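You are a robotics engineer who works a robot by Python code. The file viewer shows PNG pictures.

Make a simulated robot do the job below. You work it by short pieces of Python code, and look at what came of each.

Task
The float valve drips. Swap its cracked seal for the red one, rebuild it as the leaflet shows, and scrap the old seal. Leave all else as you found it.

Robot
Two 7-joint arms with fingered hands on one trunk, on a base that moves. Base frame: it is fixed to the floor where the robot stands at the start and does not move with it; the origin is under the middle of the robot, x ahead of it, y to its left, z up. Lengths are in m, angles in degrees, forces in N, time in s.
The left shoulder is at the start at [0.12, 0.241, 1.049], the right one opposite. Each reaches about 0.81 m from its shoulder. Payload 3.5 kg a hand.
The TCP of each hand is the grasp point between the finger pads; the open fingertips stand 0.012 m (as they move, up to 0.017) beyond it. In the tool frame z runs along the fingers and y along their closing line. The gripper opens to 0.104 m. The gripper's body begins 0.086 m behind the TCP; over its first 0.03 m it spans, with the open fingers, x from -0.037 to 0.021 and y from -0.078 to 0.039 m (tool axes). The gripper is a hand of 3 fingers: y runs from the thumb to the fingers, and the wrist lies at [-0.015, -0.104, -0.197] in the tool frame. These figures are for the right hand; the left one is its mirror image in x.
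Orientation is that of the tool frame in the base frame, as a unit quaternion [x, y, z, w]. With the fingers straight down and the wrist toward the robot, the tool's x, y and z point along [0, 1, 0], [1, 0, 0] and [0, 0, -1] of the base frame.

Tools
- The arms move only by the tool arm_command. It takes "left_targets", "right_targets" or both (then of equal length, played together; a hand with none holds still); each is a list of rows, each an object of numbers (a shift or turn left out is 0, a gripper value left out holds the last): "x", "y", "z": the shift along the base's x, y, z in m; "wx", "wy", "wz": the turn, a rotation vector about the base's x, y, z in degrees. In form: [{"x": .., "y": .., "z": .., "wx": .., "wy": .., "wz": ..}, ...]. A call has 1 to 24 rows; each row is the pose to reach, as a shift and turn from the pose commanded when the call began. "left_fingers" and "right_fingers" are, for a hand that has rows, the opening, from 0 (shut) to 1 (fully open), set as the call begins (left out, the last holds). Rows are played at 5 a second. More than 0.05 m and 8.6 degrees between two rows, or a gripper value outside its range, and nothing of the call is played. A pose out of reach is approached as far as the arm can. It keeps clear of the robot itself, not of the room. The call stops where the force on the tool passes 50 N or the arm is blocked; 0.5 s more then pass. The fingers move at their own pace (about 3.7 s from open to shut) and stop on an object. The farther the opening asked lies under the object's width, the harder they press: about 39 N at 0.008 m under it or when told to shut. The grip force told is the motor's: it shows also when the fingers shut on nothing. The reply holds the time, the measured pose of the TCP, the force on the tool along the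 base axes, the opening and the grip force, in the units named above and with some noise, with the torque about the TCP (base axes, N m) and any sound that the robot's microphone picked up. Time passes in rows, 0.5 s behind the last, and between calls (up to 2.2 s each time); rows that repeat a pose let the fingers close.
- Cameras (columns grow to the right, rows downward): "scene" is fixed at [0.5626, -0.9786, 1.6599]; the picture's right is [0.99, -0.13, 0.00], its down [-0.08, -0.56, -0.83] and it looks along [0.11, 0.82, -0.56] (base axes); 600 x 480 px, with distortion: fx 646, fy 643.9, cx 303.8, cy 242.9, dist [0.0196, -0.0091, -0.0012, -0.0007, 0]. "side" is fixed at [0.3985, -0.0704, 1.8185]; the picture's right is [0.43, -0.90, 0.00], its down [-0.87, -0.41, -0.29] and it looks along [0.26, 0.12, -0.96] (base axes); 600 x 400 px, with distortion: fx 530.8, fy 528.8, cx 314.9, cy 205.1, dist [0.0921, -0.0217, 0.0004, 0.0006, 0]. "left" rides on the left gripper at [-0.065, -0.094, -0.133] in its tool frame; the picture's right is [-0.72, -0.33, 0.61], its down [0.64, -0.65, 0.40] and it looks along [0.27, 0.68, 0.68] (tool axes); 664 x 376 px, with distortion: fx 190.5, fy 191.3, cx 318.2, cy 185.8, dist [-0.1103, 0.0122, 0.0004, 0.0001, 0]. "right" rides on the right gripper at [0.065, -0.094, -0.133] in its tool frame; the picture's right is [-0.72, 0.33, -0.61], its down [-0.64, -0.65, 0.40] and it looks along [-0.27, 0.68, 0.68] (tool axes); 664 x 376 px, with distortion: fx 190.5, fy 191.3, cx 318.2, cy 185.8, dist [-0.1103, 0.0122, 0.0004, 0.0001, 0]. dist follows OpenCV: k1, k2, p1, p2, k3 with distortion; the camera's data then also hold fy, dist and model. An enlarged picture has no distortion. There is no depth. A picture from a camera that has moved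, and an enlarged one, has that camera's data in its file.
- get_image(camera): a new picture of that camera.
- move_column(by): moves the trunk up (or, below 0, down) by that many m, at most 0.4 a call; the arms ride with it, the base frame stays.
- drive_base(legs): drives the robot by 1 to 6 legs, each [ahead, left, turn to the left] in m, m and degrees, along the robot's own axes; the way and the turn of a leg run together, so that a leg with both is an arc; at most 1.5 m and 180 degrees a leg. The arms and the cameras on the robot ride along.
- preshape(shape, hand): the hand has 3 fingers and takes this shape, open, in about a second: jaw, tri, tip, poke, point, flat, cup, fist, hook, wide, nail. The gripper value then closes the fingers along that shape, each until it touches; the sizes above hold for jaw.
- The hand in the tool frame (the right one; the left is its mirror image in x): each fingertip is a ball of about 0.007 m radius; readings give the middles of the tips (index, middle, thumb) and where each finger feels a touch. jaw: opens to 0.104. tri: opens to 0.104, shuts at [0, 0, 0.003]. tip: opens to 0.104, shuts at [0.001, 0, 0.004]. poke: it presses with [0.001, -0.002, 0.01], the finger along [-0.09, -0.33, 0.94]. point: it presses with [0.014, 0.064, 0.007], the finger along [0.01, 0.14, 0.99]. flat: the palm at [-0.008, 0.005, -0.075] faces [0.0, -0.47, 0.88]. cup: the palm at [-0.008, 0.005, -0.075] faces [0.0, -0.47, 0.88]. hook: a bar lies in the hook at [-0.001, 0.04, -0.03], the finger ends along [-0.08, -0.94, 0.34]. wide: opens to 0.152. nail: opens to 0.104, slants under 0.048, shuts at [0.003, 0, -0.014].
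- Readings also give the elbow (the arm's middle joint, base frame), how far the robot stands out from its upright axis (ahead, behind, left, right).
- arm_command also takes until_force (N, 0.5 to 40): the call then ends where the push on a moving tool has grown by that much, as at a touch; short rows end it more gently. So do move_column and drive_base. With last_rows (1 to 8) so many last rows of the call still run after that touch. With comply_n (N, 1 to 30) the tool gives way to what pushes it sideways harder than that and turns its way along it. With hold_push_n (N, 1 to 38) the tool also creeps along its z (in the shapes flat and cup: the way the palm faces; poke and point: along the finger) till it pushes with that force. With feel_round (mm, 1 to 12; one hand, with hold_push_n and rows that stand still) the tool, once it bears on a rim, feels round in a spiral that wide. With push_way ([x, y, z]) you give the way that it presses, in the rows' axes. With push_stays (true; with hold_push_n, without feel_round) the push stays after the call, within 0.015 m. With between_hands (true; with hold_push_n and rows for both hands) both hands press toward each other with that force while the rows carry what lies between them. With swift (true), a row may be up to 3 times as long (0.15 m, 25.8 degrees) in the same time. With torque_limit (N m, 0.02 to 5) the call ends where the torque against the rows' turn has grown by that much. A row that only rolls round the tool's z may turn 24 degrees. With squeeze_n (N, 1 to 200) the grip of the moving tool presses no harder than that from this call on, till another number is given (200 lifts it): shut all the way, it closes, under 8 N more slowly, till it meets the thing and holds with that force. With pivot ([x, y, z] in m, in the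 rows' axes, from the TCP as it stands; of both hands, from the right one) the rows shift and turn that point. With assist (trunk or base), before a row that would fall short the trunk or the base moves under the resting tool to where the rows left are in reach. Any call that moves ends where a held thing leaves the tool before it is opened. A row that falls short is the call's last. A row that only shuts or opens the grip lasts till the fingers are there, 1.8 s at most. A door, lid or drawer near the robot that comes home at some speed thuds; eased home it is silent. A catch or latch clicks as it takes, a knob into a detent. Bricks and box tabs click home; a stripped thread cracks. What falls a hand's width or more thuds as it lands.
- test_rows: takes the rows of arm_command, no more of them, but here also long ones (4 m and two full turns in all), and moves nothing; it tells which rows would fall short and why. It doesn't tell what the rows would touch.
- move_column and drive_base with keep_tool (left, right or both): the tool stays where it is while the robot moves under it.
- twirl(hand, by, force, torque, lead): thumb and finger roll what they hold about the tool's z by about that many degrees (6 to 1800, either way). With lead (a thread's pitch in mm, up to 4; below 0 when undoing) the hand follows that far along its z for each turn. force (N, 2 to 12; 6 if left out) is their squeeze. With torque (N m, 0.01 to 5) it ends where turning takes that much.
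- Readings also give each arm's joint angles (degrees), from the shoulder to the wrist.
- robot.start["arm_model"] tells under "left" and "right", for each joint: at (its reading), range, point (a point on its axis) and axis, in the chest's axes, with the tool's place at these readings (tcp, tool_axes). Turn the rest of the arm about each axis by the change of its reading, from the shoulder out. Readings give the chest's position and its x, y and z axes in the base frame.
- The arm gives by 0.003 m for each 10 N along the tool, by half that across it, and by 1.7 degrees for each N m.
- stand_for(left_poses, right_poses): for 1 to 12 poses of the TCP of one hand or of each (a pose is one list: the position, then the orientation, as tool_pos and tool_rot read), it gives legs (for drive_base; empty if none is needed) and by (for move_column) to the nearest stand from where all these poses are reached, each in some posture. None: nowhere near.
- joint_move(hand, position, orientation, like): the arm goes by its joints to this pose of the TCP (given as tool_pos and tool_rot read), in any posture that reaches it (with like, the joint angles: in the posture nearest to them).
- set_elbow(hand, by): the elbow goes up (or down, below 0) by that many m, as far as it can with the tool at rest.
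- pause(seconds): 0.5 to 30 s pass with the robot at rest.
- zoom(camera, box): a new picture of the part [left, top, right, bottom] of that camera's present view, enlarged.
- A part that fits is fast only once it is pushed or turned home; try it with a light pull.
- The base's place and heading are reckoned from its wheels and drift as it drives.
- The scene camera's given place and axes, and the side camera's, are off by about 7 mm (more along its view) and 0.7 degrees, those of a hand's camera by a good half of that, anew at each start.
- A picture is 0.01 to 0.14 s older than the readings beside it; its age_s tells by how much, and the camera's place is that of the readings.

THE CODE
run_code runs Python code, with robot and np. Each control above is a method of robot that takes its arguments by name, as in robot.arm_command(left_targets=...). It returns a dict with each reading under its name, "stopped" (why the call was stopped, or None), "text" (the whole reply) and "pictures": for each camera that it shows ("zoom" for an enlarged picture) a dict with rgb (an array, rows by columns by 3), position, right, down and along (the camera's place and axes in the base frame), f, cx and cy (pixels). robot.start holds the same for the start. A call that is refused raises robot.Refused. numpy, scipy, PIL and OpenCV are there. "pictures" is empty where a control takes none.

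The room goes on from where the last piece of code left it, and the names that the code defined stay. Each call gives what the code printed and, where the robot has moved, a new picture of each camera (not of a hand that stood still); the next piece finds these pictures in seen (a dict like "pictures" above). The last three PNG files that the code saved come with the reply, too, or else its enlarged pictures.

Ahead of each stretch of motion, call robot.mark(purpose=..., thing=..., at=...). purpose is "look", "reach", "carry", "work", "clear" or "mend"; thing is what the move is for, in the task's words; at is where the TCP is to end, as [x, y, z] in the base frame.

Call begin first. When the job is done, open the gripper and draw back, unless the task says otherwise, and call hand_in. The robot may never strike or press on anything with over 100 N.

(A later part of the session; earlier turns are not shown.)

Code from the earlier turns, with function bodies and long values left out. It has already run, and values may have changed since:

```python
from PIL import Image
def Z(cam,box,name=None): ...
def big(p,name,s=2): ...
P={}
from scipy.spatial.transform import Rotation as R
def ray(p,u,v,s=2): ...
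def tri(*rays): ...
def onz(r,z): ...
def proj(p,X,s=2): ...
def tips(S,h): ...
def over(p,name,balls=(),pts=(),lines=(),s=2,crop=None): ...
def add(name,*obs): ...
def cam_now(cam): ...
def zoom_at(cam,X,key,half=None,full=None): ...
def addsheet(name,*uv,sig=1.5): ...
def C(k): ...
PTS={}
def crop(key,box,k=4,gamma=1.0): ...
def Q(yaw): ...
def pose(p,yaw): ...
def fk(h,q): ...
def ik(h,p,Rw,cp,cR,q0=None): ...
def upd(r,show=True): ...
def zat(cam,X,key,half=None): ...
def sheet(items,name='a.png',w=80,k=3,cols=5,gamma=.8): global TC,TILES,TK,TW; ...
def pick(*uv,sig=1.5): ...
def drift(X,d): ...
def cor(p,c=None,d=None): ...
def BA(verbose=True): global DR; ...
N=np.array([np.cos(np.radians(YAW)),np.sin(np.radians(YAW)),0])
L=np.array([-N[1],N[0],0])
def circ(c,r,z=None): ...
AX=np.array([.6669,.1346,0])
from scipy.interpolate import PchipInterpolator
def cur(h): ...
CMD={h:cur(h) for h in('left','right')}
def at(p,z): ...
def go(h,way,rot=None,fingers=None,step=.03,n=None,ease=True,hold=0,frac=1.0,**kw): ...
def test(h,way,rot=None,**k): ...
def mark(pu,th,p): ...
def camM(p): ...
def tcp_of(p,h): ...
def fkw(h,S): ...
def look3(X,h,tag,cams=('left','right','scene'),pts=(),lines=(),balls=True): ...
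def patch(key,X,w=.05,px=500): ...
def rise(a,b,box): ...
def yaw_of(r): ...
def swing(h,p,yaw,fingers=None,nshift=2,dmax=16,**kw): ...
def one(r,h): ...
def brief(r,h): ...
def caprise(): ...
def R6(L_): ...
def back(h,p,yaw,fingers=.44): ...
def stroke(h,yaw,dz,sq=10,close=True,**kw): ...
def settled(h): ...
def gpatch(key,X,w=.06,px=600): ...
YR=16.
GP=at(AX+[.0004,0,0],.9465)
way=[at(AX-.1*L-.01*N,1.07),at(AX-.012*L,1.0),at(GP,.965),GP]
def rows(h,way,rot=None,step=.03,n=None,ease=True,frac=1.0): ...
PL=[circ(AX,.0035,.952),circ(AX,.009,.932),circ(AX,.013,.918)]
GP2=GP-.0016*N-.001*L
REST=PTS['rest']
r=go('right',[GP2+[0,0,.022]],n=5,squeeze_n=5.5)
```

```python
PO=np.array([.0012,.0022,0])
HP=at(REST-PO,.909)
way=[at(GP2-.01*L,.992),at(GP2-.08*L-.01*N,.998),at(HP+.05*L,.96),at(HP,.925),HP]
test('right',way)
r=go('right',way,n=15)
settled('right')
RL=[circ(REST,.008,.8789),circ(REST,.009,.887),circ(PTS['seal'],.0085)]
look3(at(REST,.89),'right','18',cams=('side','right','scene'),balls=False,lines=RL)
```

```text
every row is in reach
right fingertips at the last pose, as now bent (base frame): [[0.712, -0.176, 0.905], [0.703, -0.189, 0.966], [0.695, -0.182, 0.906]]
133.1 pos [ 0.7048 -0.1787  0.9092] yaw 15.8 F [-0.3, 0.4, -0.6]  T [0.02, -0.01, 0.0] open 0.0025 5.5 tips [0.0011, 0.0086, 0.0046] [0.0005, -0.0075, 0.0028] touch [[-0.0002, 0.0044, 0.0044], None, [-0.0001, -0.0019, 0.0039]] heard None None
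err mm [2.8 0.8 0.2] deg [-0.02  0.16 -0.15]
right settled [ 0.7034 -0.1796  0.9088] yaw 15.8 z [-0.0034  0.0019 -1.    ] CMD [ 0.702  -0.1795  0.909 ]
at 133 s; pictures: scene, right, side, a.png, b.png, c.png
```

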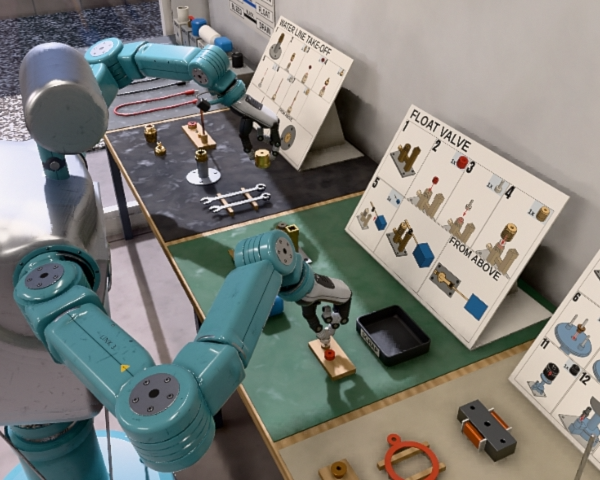

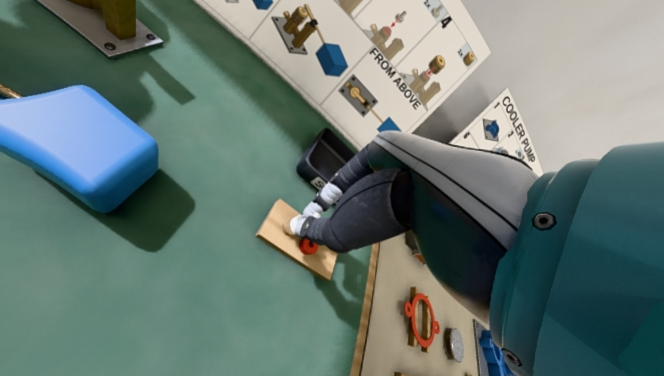

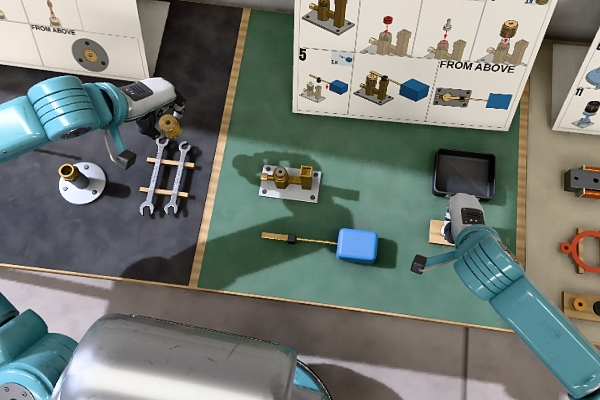

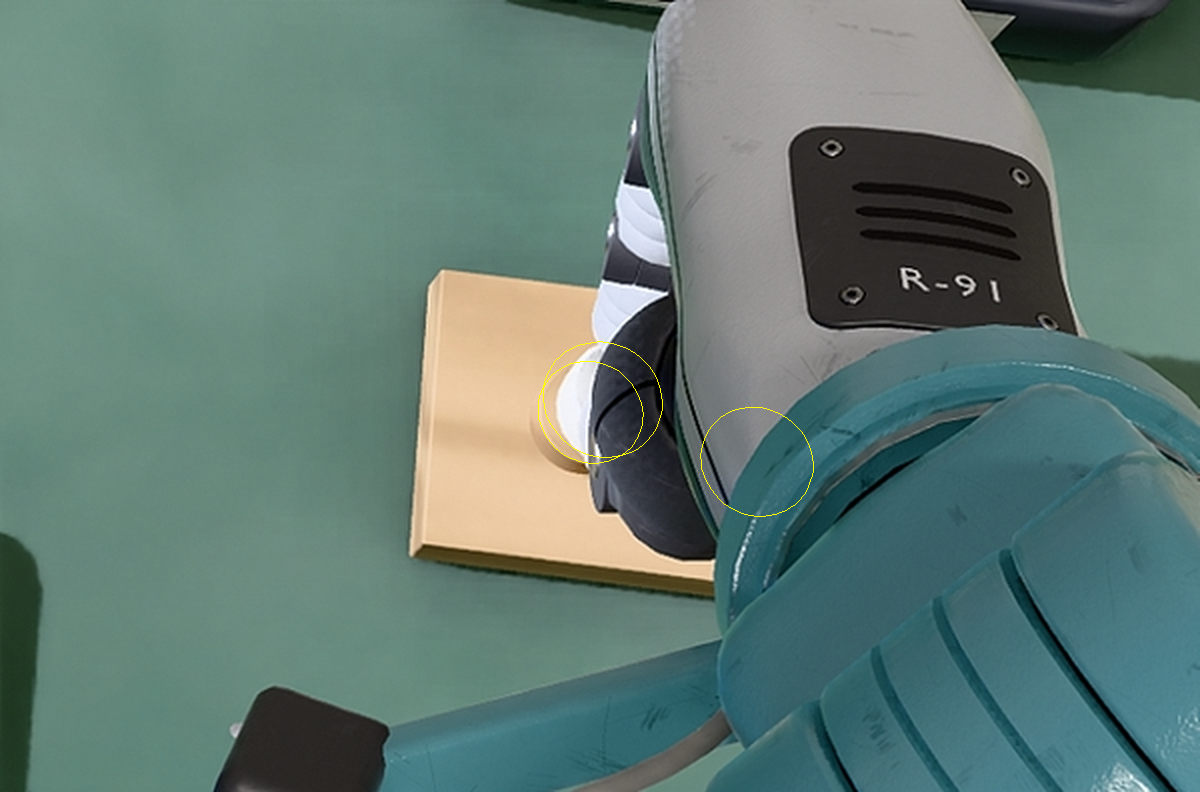

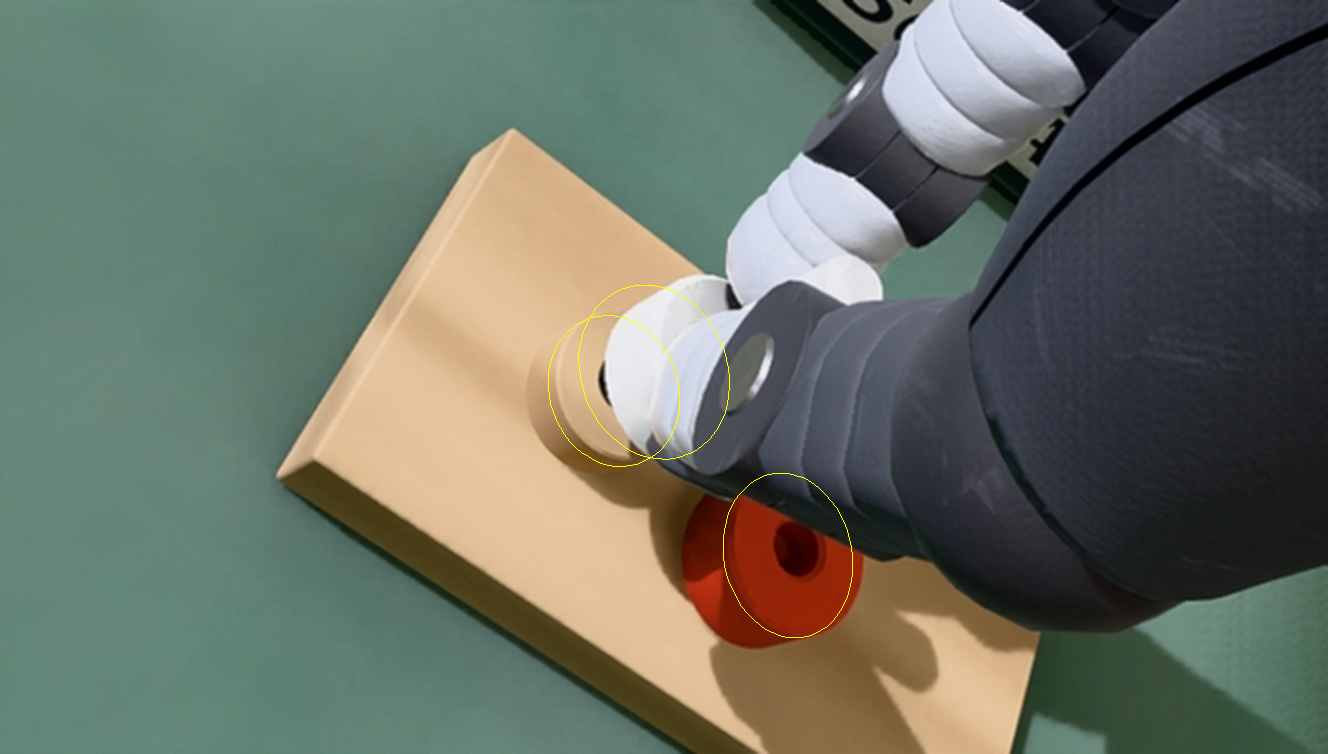

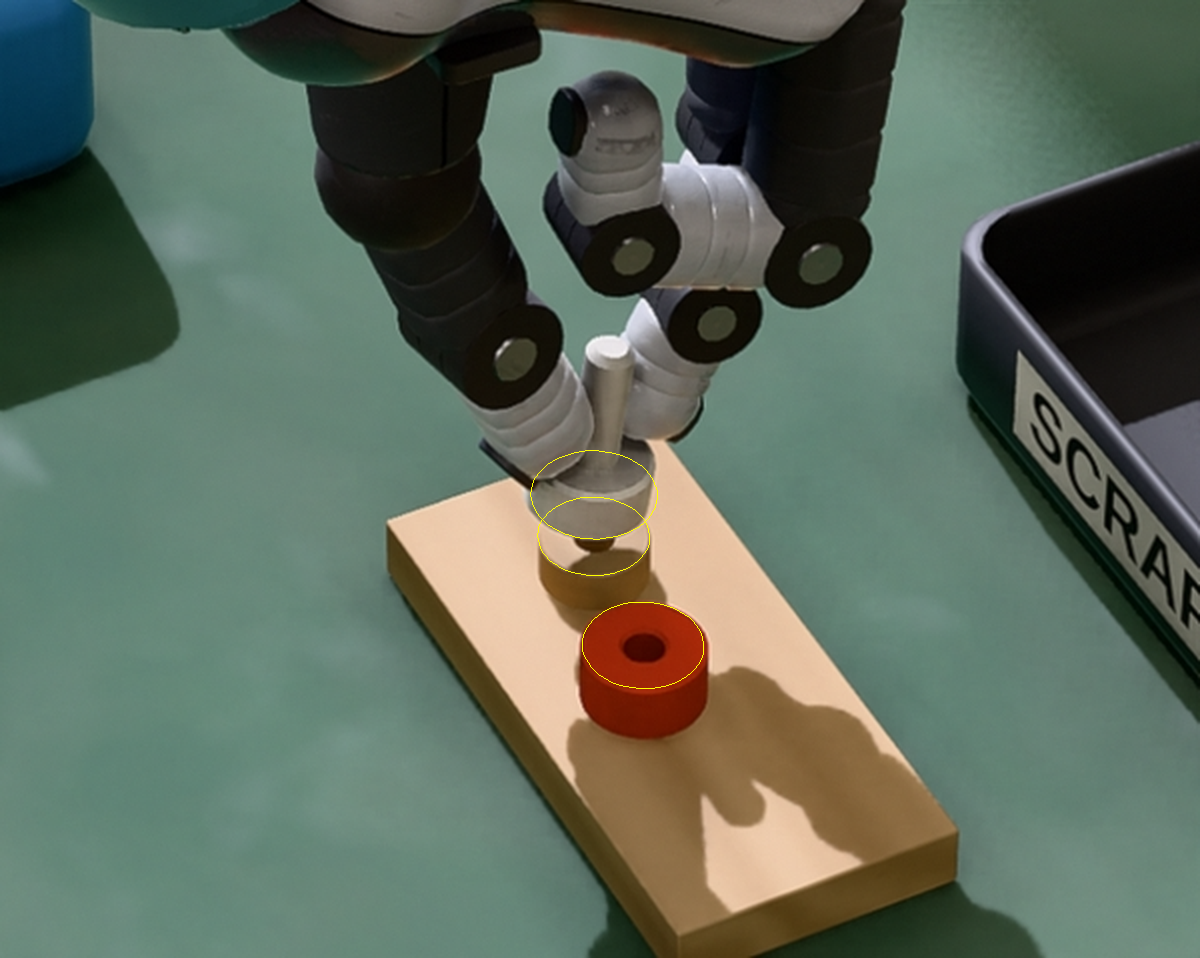

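```python
def jac(key,X):
    p=C(key); return np.array([(proj(p,X+e*.001)-proj(p,X-e*.001))/2 for e in np.eye(3)]).T
def solve_off(X,cons):
    A=[];b=[]
    for key,nrm,val in cons:
        nrm=np.array(nrm,float); nrm/=np.linalg.norm(nrm); A.append(nrm@jac(key,X)); b.append(val)
    A=np.array(A); x=np.linalg.lstsq(A,b,rcond=None)[0]; print('offset mm',x,'resid',A@x-b); return x/1000
X=at(REST,.887)
o=solve_off(X,[('sc18',(1,0),-6),('sc18',(0,1),0),('si18',(1,0),13),('ri18',(1,0),16),('ri18',(.45,.89),17)])
print(tri(ray(C('sc18'),608,349),ray(C('ri18'),853-10,290+6)), X+o)
Image.fromarray(np.hstack([gpatch('sc18',at(REST,.895),.06),gpatch('ri18',at(REST,.895),.06)])).save('c.png')
```

```text
offset mm [-0.9075 -1.7119  1.9849] resid [ 1.8518 -1.2345 -1.5734 -0.8298  1.9391]
(array([ 0.7046, -0.1789,  0.9159]), [0.0001, 0.0001]) [ 0.7023 -0.1791  0.889 ]
at 133 s; pictures: c.png
```

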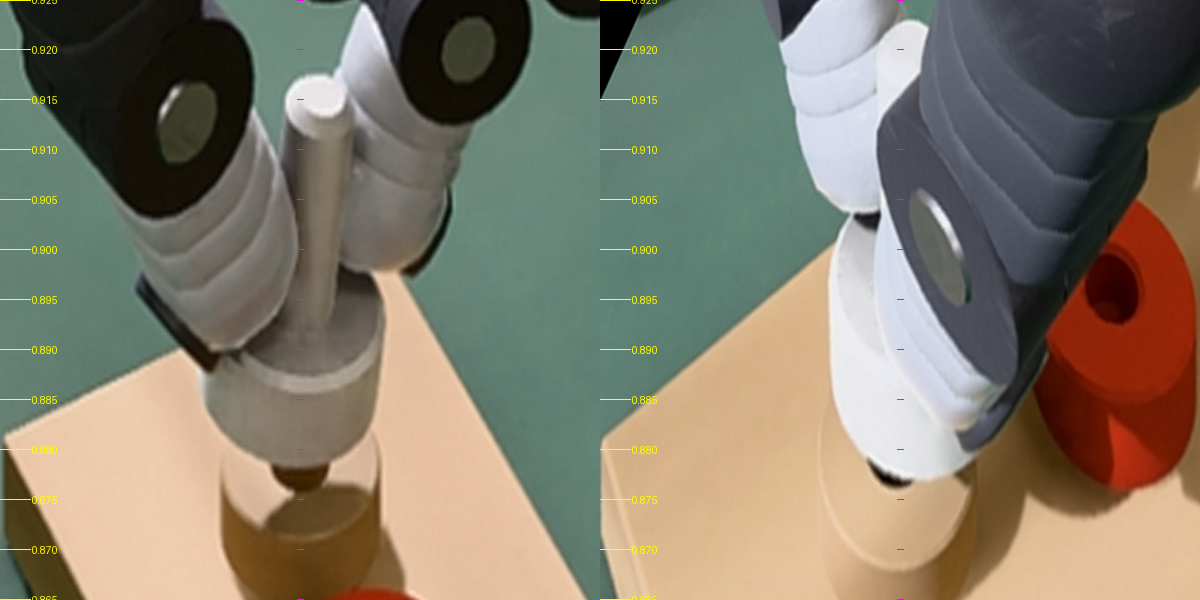

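```python
RT=R.from_rotvec([0,-4.5,0],degrees=True)*Q(YR)
HP2=HP+[-.0007,.0018,-.0035]
r=go('right',[HP2],RT,n=4)
settled('right')
def views(X,tag,cams=('scene','right'),w=.05,name='a.png'):
    ims=[]
    for c in cams:
        k=c[:2]+tag; zat(c,X,k); ims.append(gpatch(k,X,w))
    Image.fromarray(np.hstack(ims)).save(name)
views(at(REST,.892),'19',w=.06)
zat('side',at(REST,.89),'si19'); over(C('si19'),'b.png',lines=[circ(REST,.008,.8789),circ(REST,.009,.885)],s=4,crop=(900,600,1500,1100))
```

```text
134.4 pos [ 0.702  -0.1773  0.9056] yaw 16.1 F [0.0, 0.5, 0.0]  T [0.02, 0.0, 0.0] open 0.0025 5.7 tips [0.0011, 0.0086, 0.0046] [0.0005, -0.0075, 0.0028] touch [[-0.0001, 0.0056, 0.0043], None, [-0.0003, -0.002, 0.0033]] heard None None
err mm [0.7 0.4 0.1] deg [0.03 0.17 0.03]
right settled [ 0.7037 -0.1785  0.9047] yaw 16.2 z [ 0.0767  0.0017 -0.9971] CMD [ 0.7013 -0.1777  0.9055]
at 134 s; pictures: scene, right, side, a.png, b.png
```

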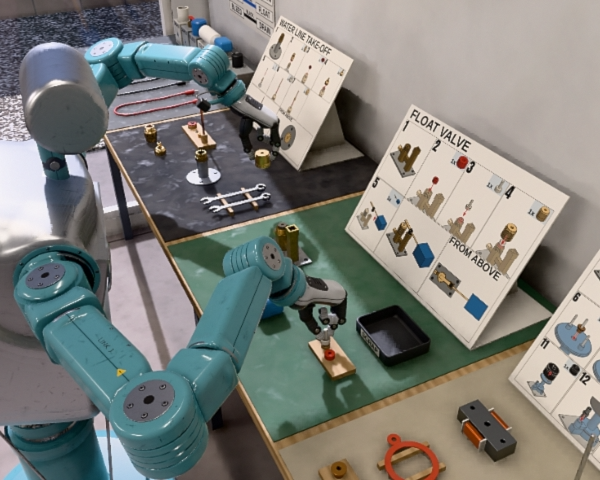

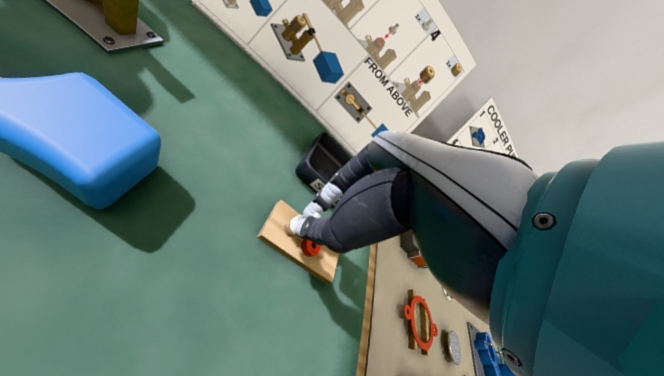

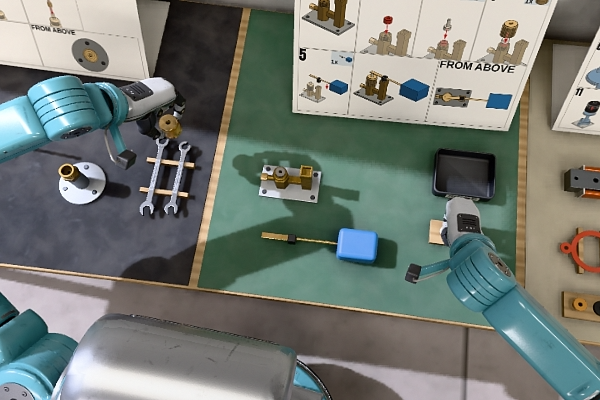

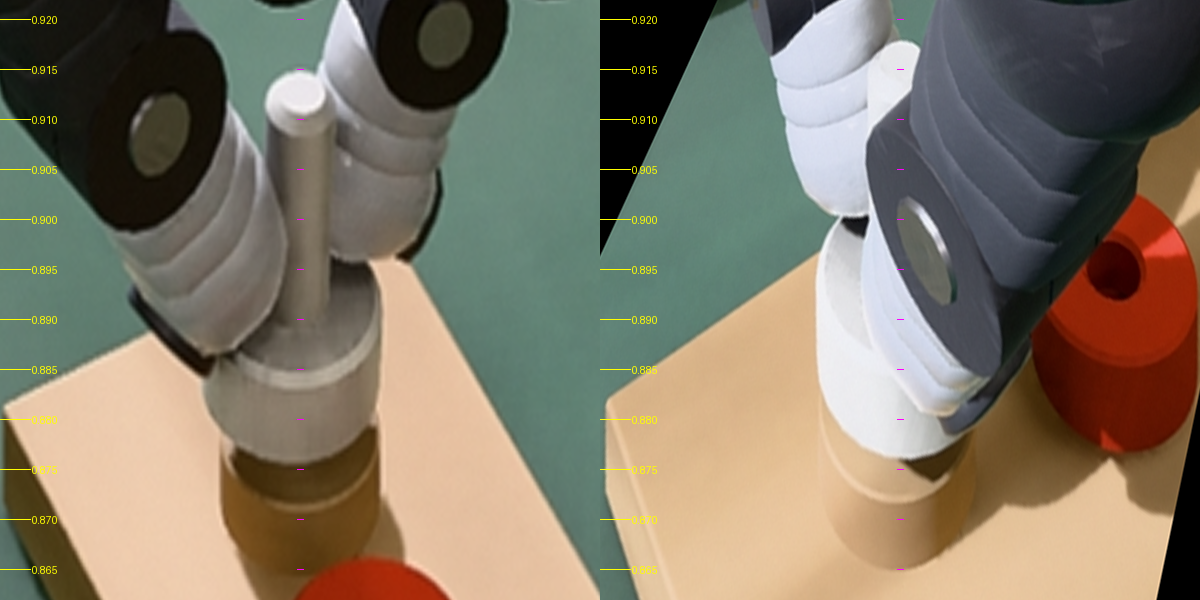

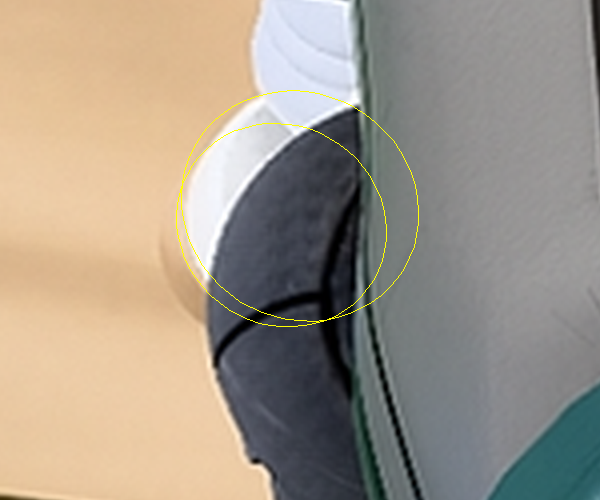

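```python
HP3=HP2+[.0011,.0006,0]
r=go('right',[HP3+[0,0,-.0003],HP3+[0,0,-.0062]],n=6,ease=False,until_force=2)
settled('right')
views(at(REST,.892),'20',w=.06)
```

```text
136.0 pos [ 0.7033 -0.177   0.8999] yaw 16.1 F [0.4, 0.3, 0.6]  T [0.01, 0.0, 0.03] open 0.003 5.3 tips [0.0012, 0.0084, 0.0049] [0.0001, -0.009, 0.0025] touch [[-0.0007, 0.0046, 0.0025], None, [0.0003, -0.0028, 0.0043]] heard None None
err mm [0.9 0.1 0.6] deg [0.03 0.17 0.03]
right settled [ 0.702  -0.177   0.8977] yaw 16.1 z [ 0.077  -0.0004 -0.997 ] CMD [ 0.7024 -0.1771  0.8993]
at 136 s; pictures: scene, right, side, a.png
```

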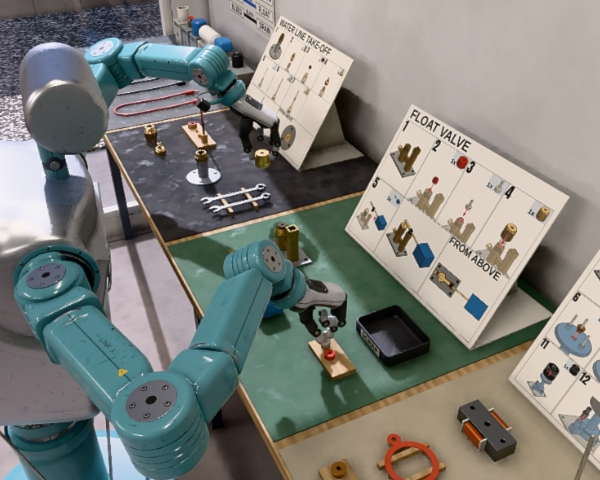

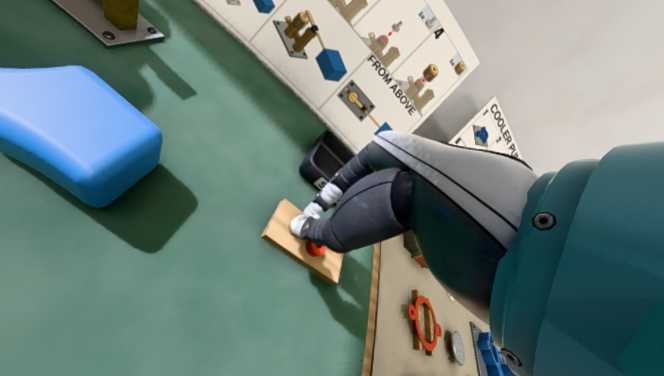

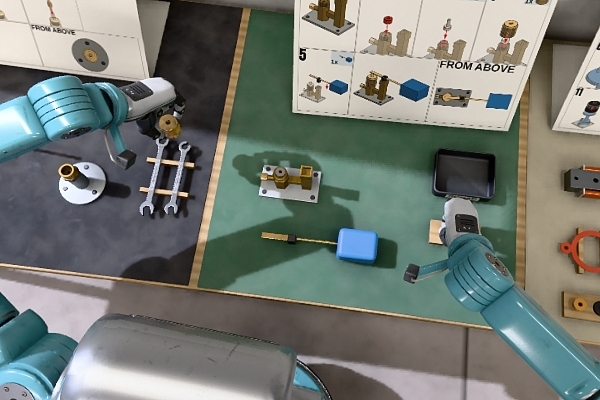

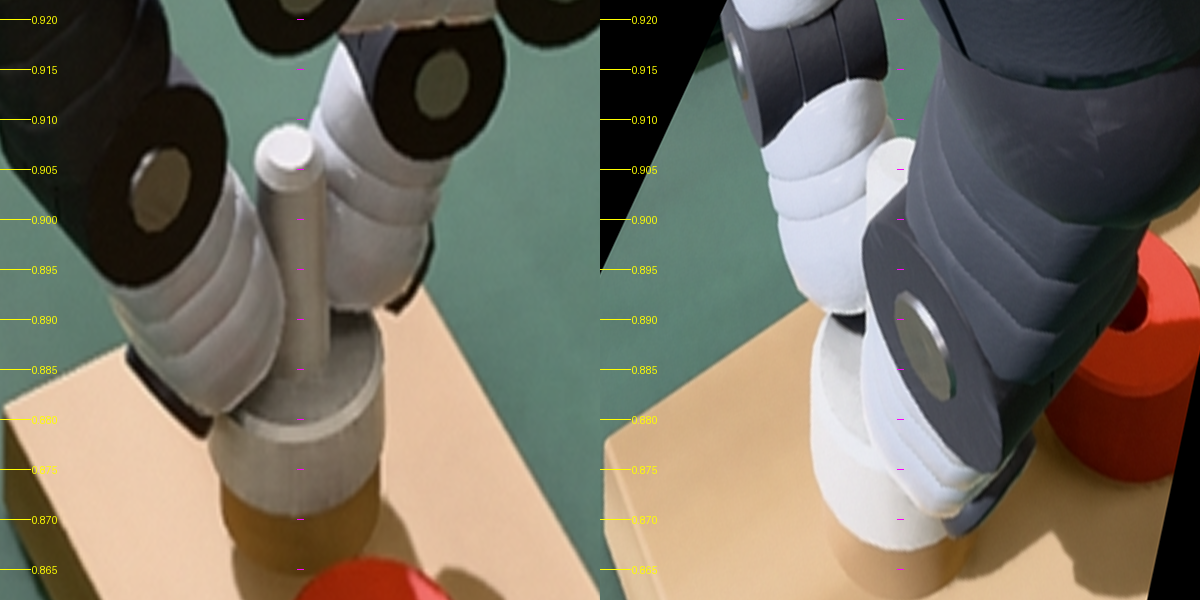

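```python
p0=CMD['right'][0]; PREST=p0.copy()
mark('clear','plunger',at(p0,.935))
r=go('right',[p0],n=1,fingers=.2)
GS=at(AX+[-.0008,-.0008,0],.9305)
mark('reach','old seal',GS)
r=go('right',[at(p0,.93),at(p0+.05*L,.975),at(GS-.07*L,.99),at(GS-.005*L,.97),at(GS,.95),GS],Q(YR),n=16,fingers=.25,frac=.8)
settled('right')
SL=[circ(AX,.009,.9248),circ(AX,.013,.918)]
look3(at(AX,.928),'right','21',cams=('left','right'),lines=SL)
zat('scene',at(REST,.89),'sc21'); big(P['sc21'],'c.png',1)
```

```text
137.6 pos [ 0.7032 -0.1769  0.8997] yaw 16.1 F [-0.2, -0.1, 0.0] [0.04, -0.05, 0.27] T [-0.04, 0.01, 0.01] open 0.0191 0.0 tips [0.0006, 0.018, 0.0046] [0.0, -0.0178, 0.0033] touch None heard None None
err mm [0.8 0.2 0.4] deg [0.03 0.17 0.03]
141.3 pos [0.6674 0.1346 0.9307] yaw 15.8 F [0.2, 0.5, 1.4]  T [0.0, 0.01, 0.02] open 0.0231 0.0 tips [0.0008, 0.0199, 0.0046] [0.0005, -0.0213, 0.0026] touch None heard None None
err mm [1.3 0.8 0.2] deg [-0.11  0.23 -0.15]
right settled [0.6665 0.1347 0.9295] yaw 15.8 z [-0.006  -0.0024 -1.    ] CMD [0.6661 0.1338 0.9305]
at 141 s; pictures: scene, right, side, a.png, b.png, c.png
```

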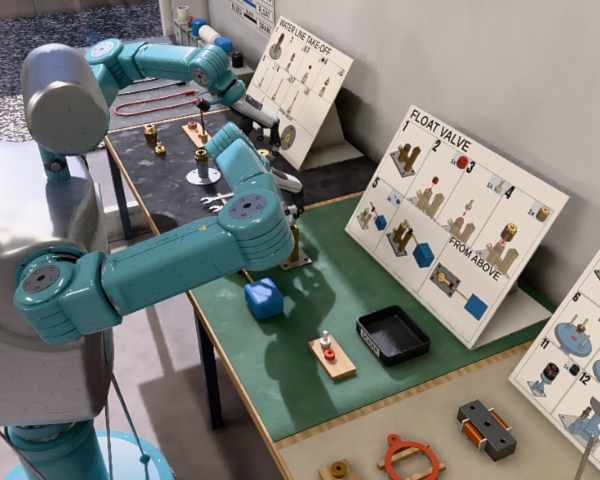

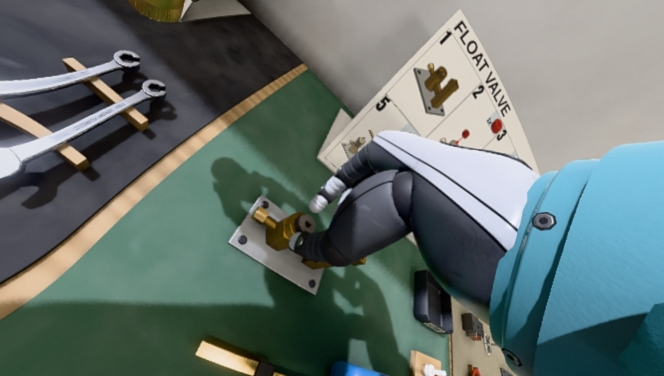

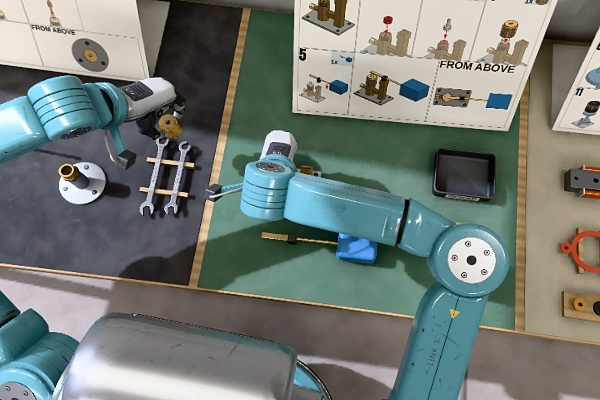

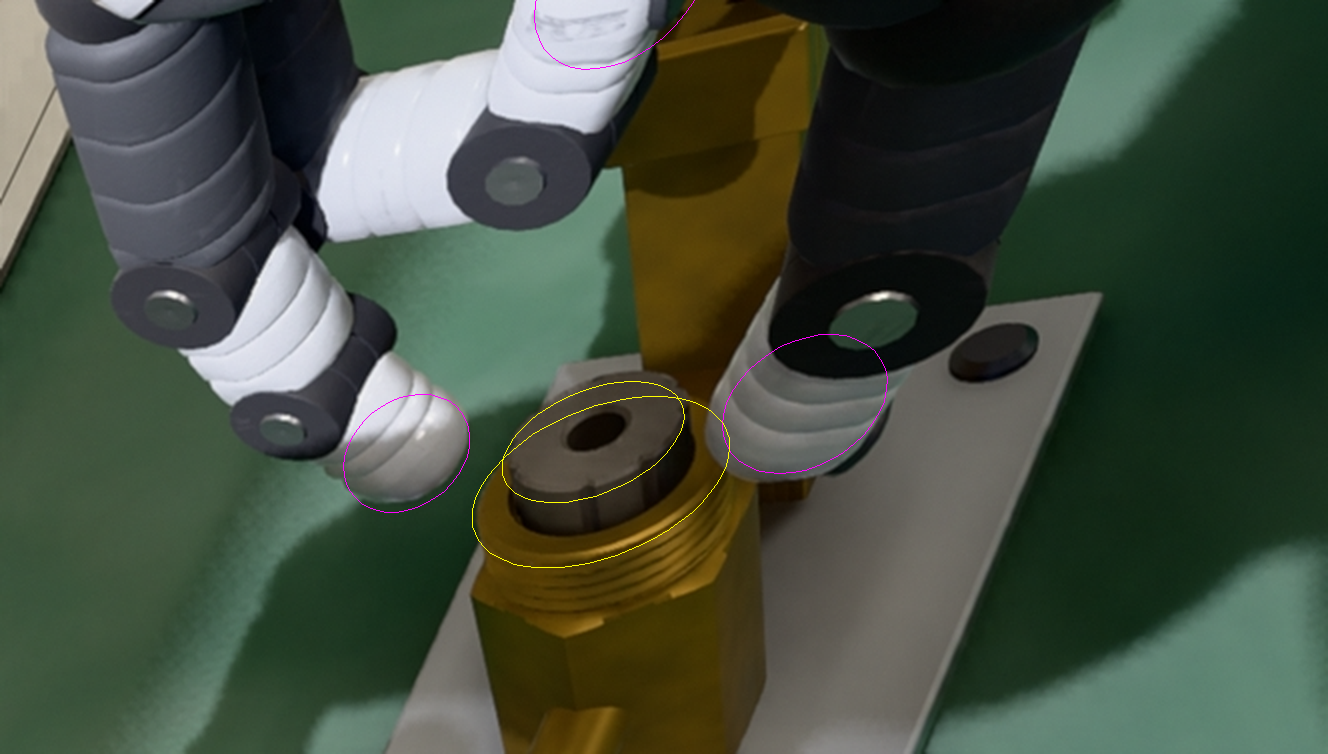

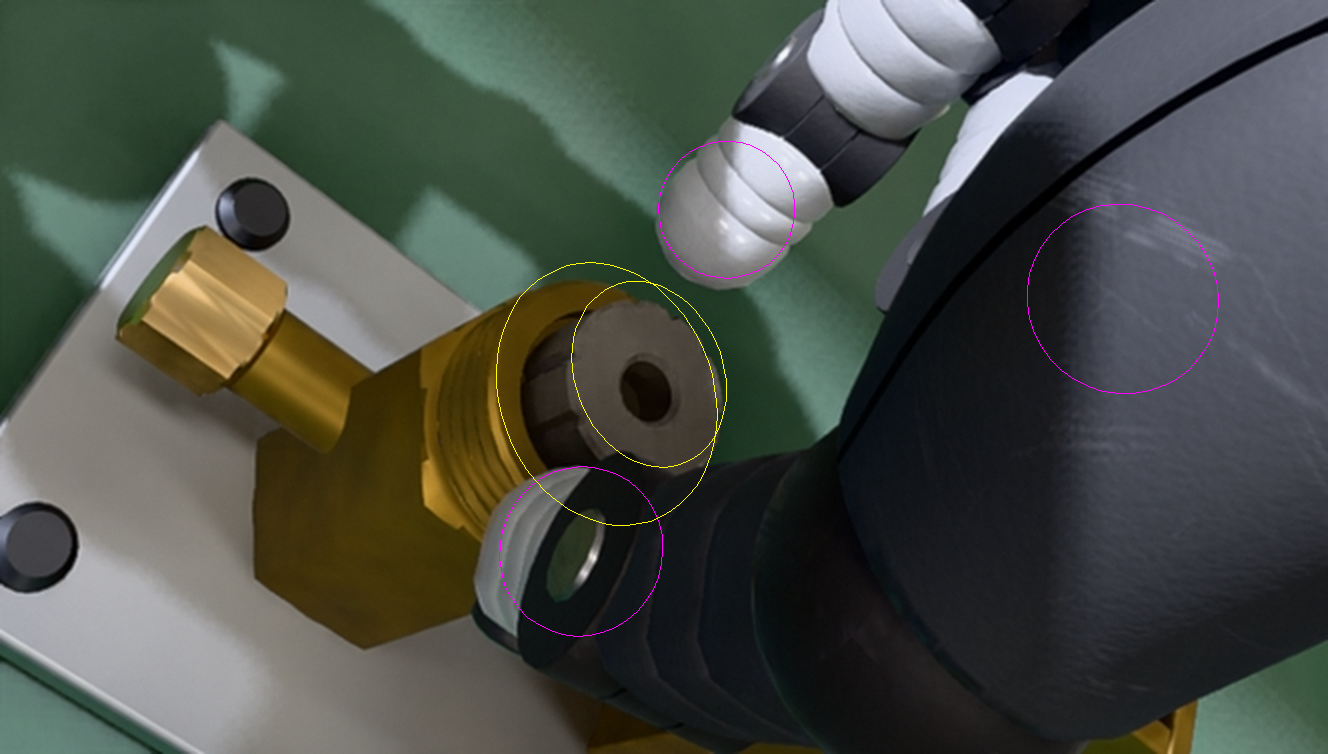

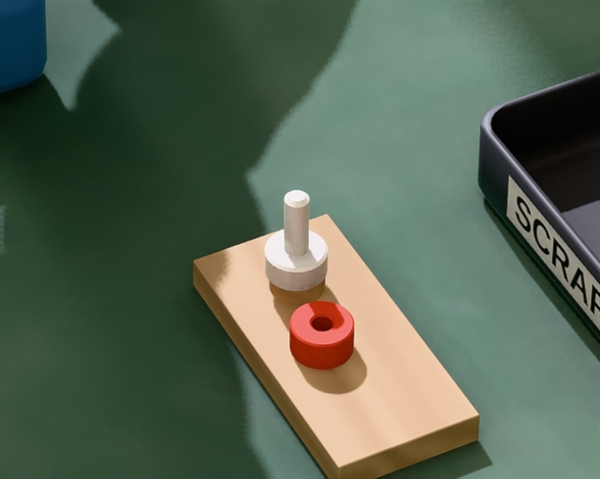

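```python
GS2=GS-.0005*N-.0007*L+[0,0,-.0027]
r=go('right',[GS2],n=1,hold=7,fingers=0,squeeze_n=6)
settled('right')
look3(at(AX,.928),'right','22',cams=('left','right'),balls=False)
```

```text
143.2 pos [0.6663 0.1327 0.9289] yaw 15.8 F [-0.7, -0.1, 1.8] [0.04, -0.09, 0.92] T [0.03, 0.03, 0.0] open 0.0126 5.8 tips [0.0009, 0.0138, 0.0031] [-0.0008, -0.0145, 0.0024] touch [[0.0009, 0.0091, 0.0036], None, [-0.0002, -0.0085, 0.0039]] heard None None
err mm [ 0.5 -0.3  1.1] deg [-0.11  0.23 -0.15]
right settled [0.6661 0.1341 0.9287] yaw 15.9 z [-0.0053 -0.0006 -1.    ] CMD [0.6658 0.133  0.9278]
at 143 s; pictures: scene, right, side, a.png, b.png
```

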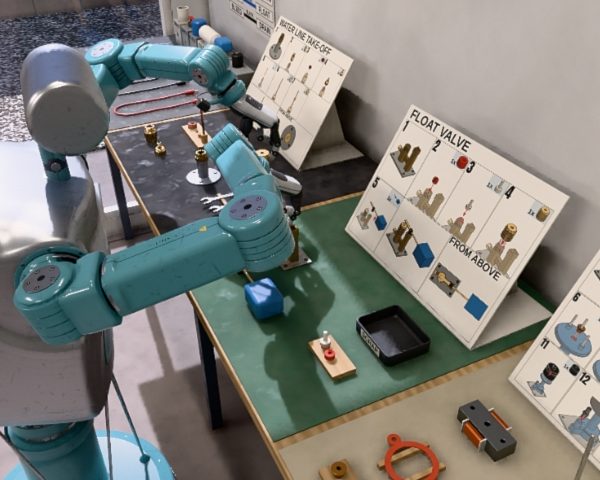

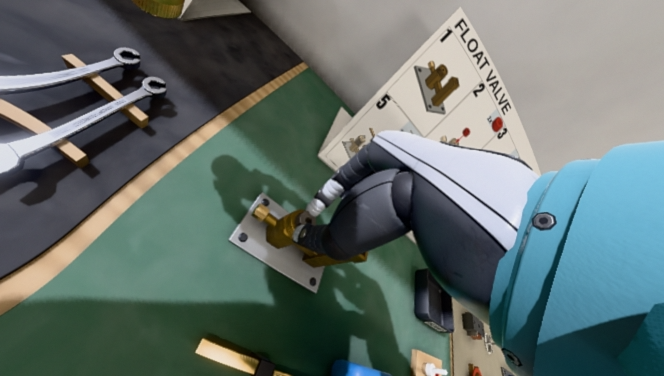

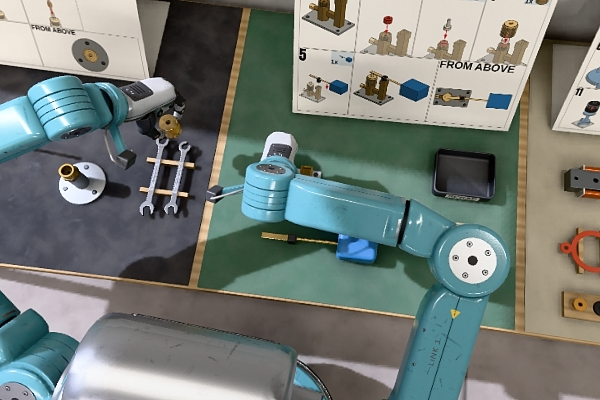

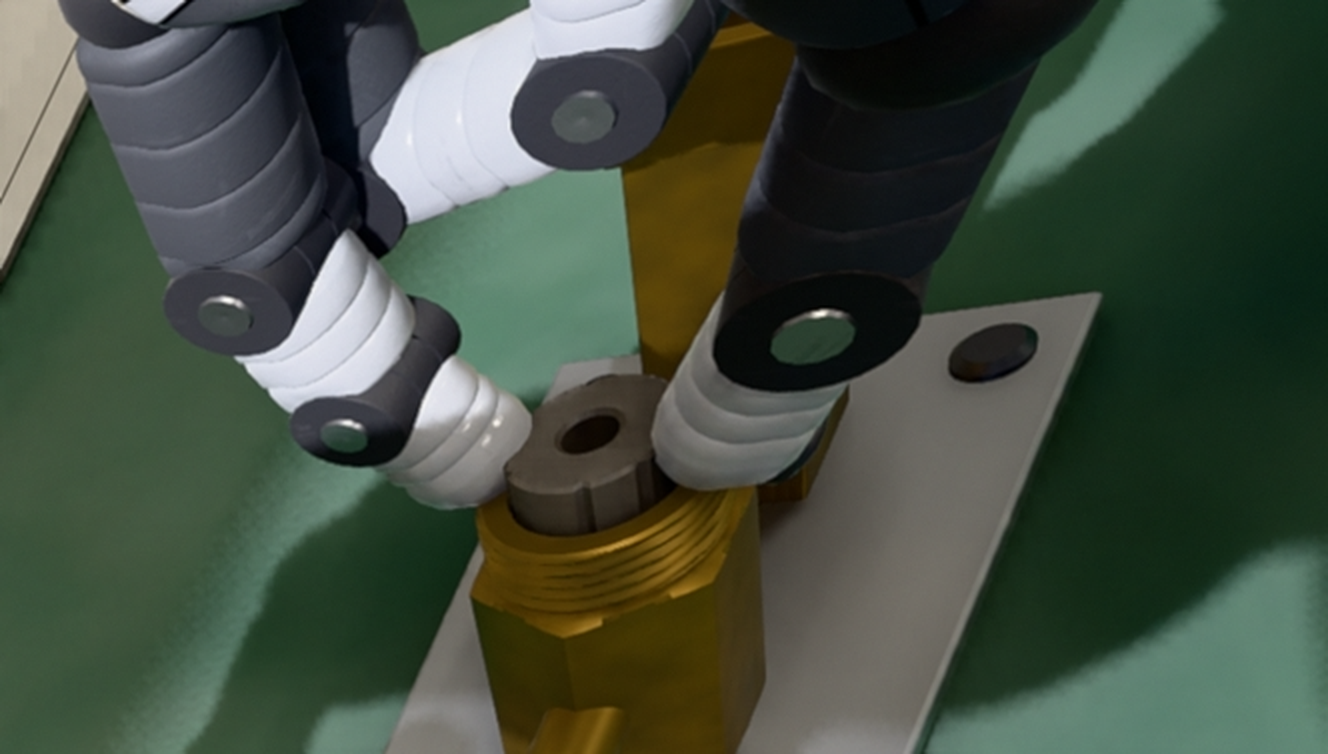

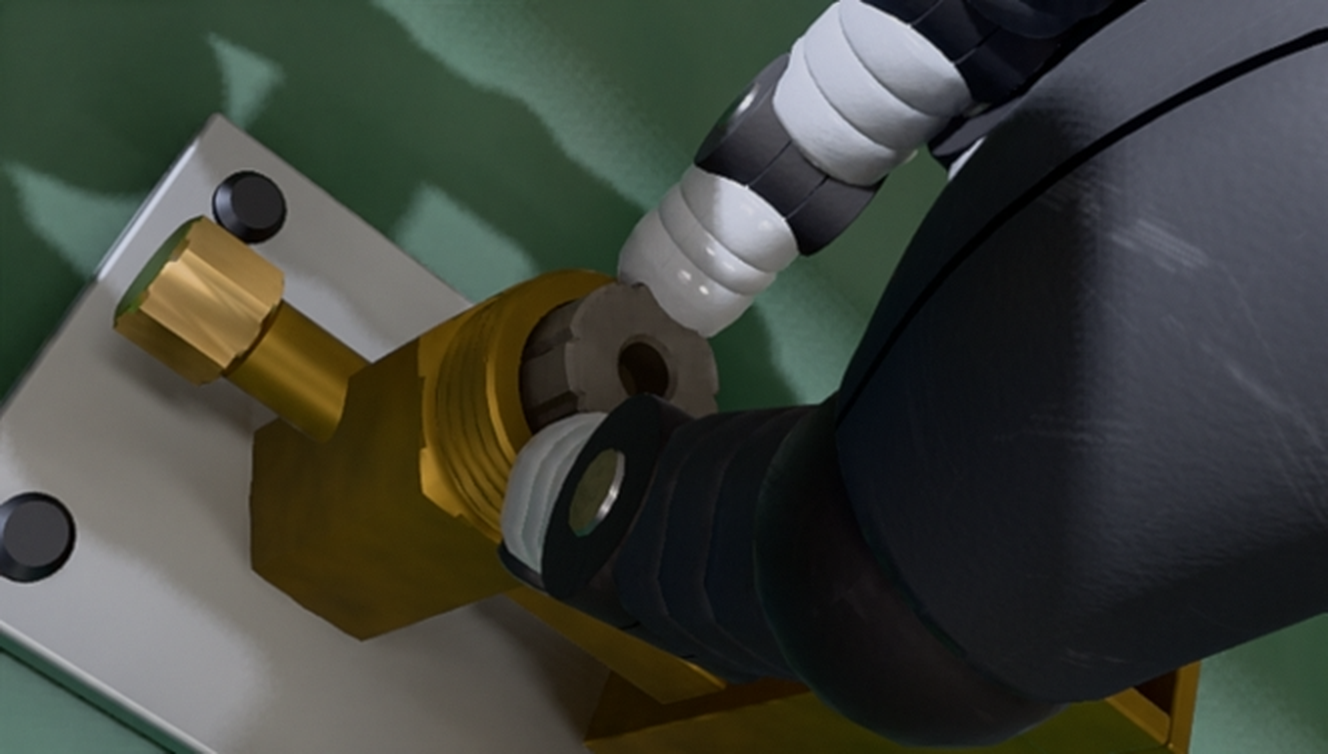

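```python
T0=np.array([.82,-.18,.88])
zat('side',T0,'tt'); zat('scene',T0,'st'); 
mark('carry','old seal',[.81,-.18,.885])
r=go('right',[GS2+[0,0,.014]],n=4)
settled('right')
zat('left',at(AX,.928),'le23'); big(P['le23'],'a.png'); big(P['tt'],'b.png'); big(P['st'],'c.png')
```

```text
144.3 pos [0.6667 0.1331 0.9428] yaw 15.8 F [0.5, 0.2, 0.4]  T [-0.01, 0.0, 0.02] open 0.0126 6.3 tips [0.0009, 0.0138, 0.0031] [-0.0008, -0.0145, 0.0024] touch [[0.0013, 0.0089, 0.004], None, [0.0002, -0.0078, 0.0032]] heard None None
err mm [0.9 0.1 1. ] deg [-0.11  0.23 -0.15]
right settled [0.6669 0.1329 0.9403] yaw 15.9 z [-0.0053 -0.0011 -1.    ] CMD [0.6658 0.133  0.9418]
at 144 s; pictures: scene, right, side, a.png, b.png, c.png
```

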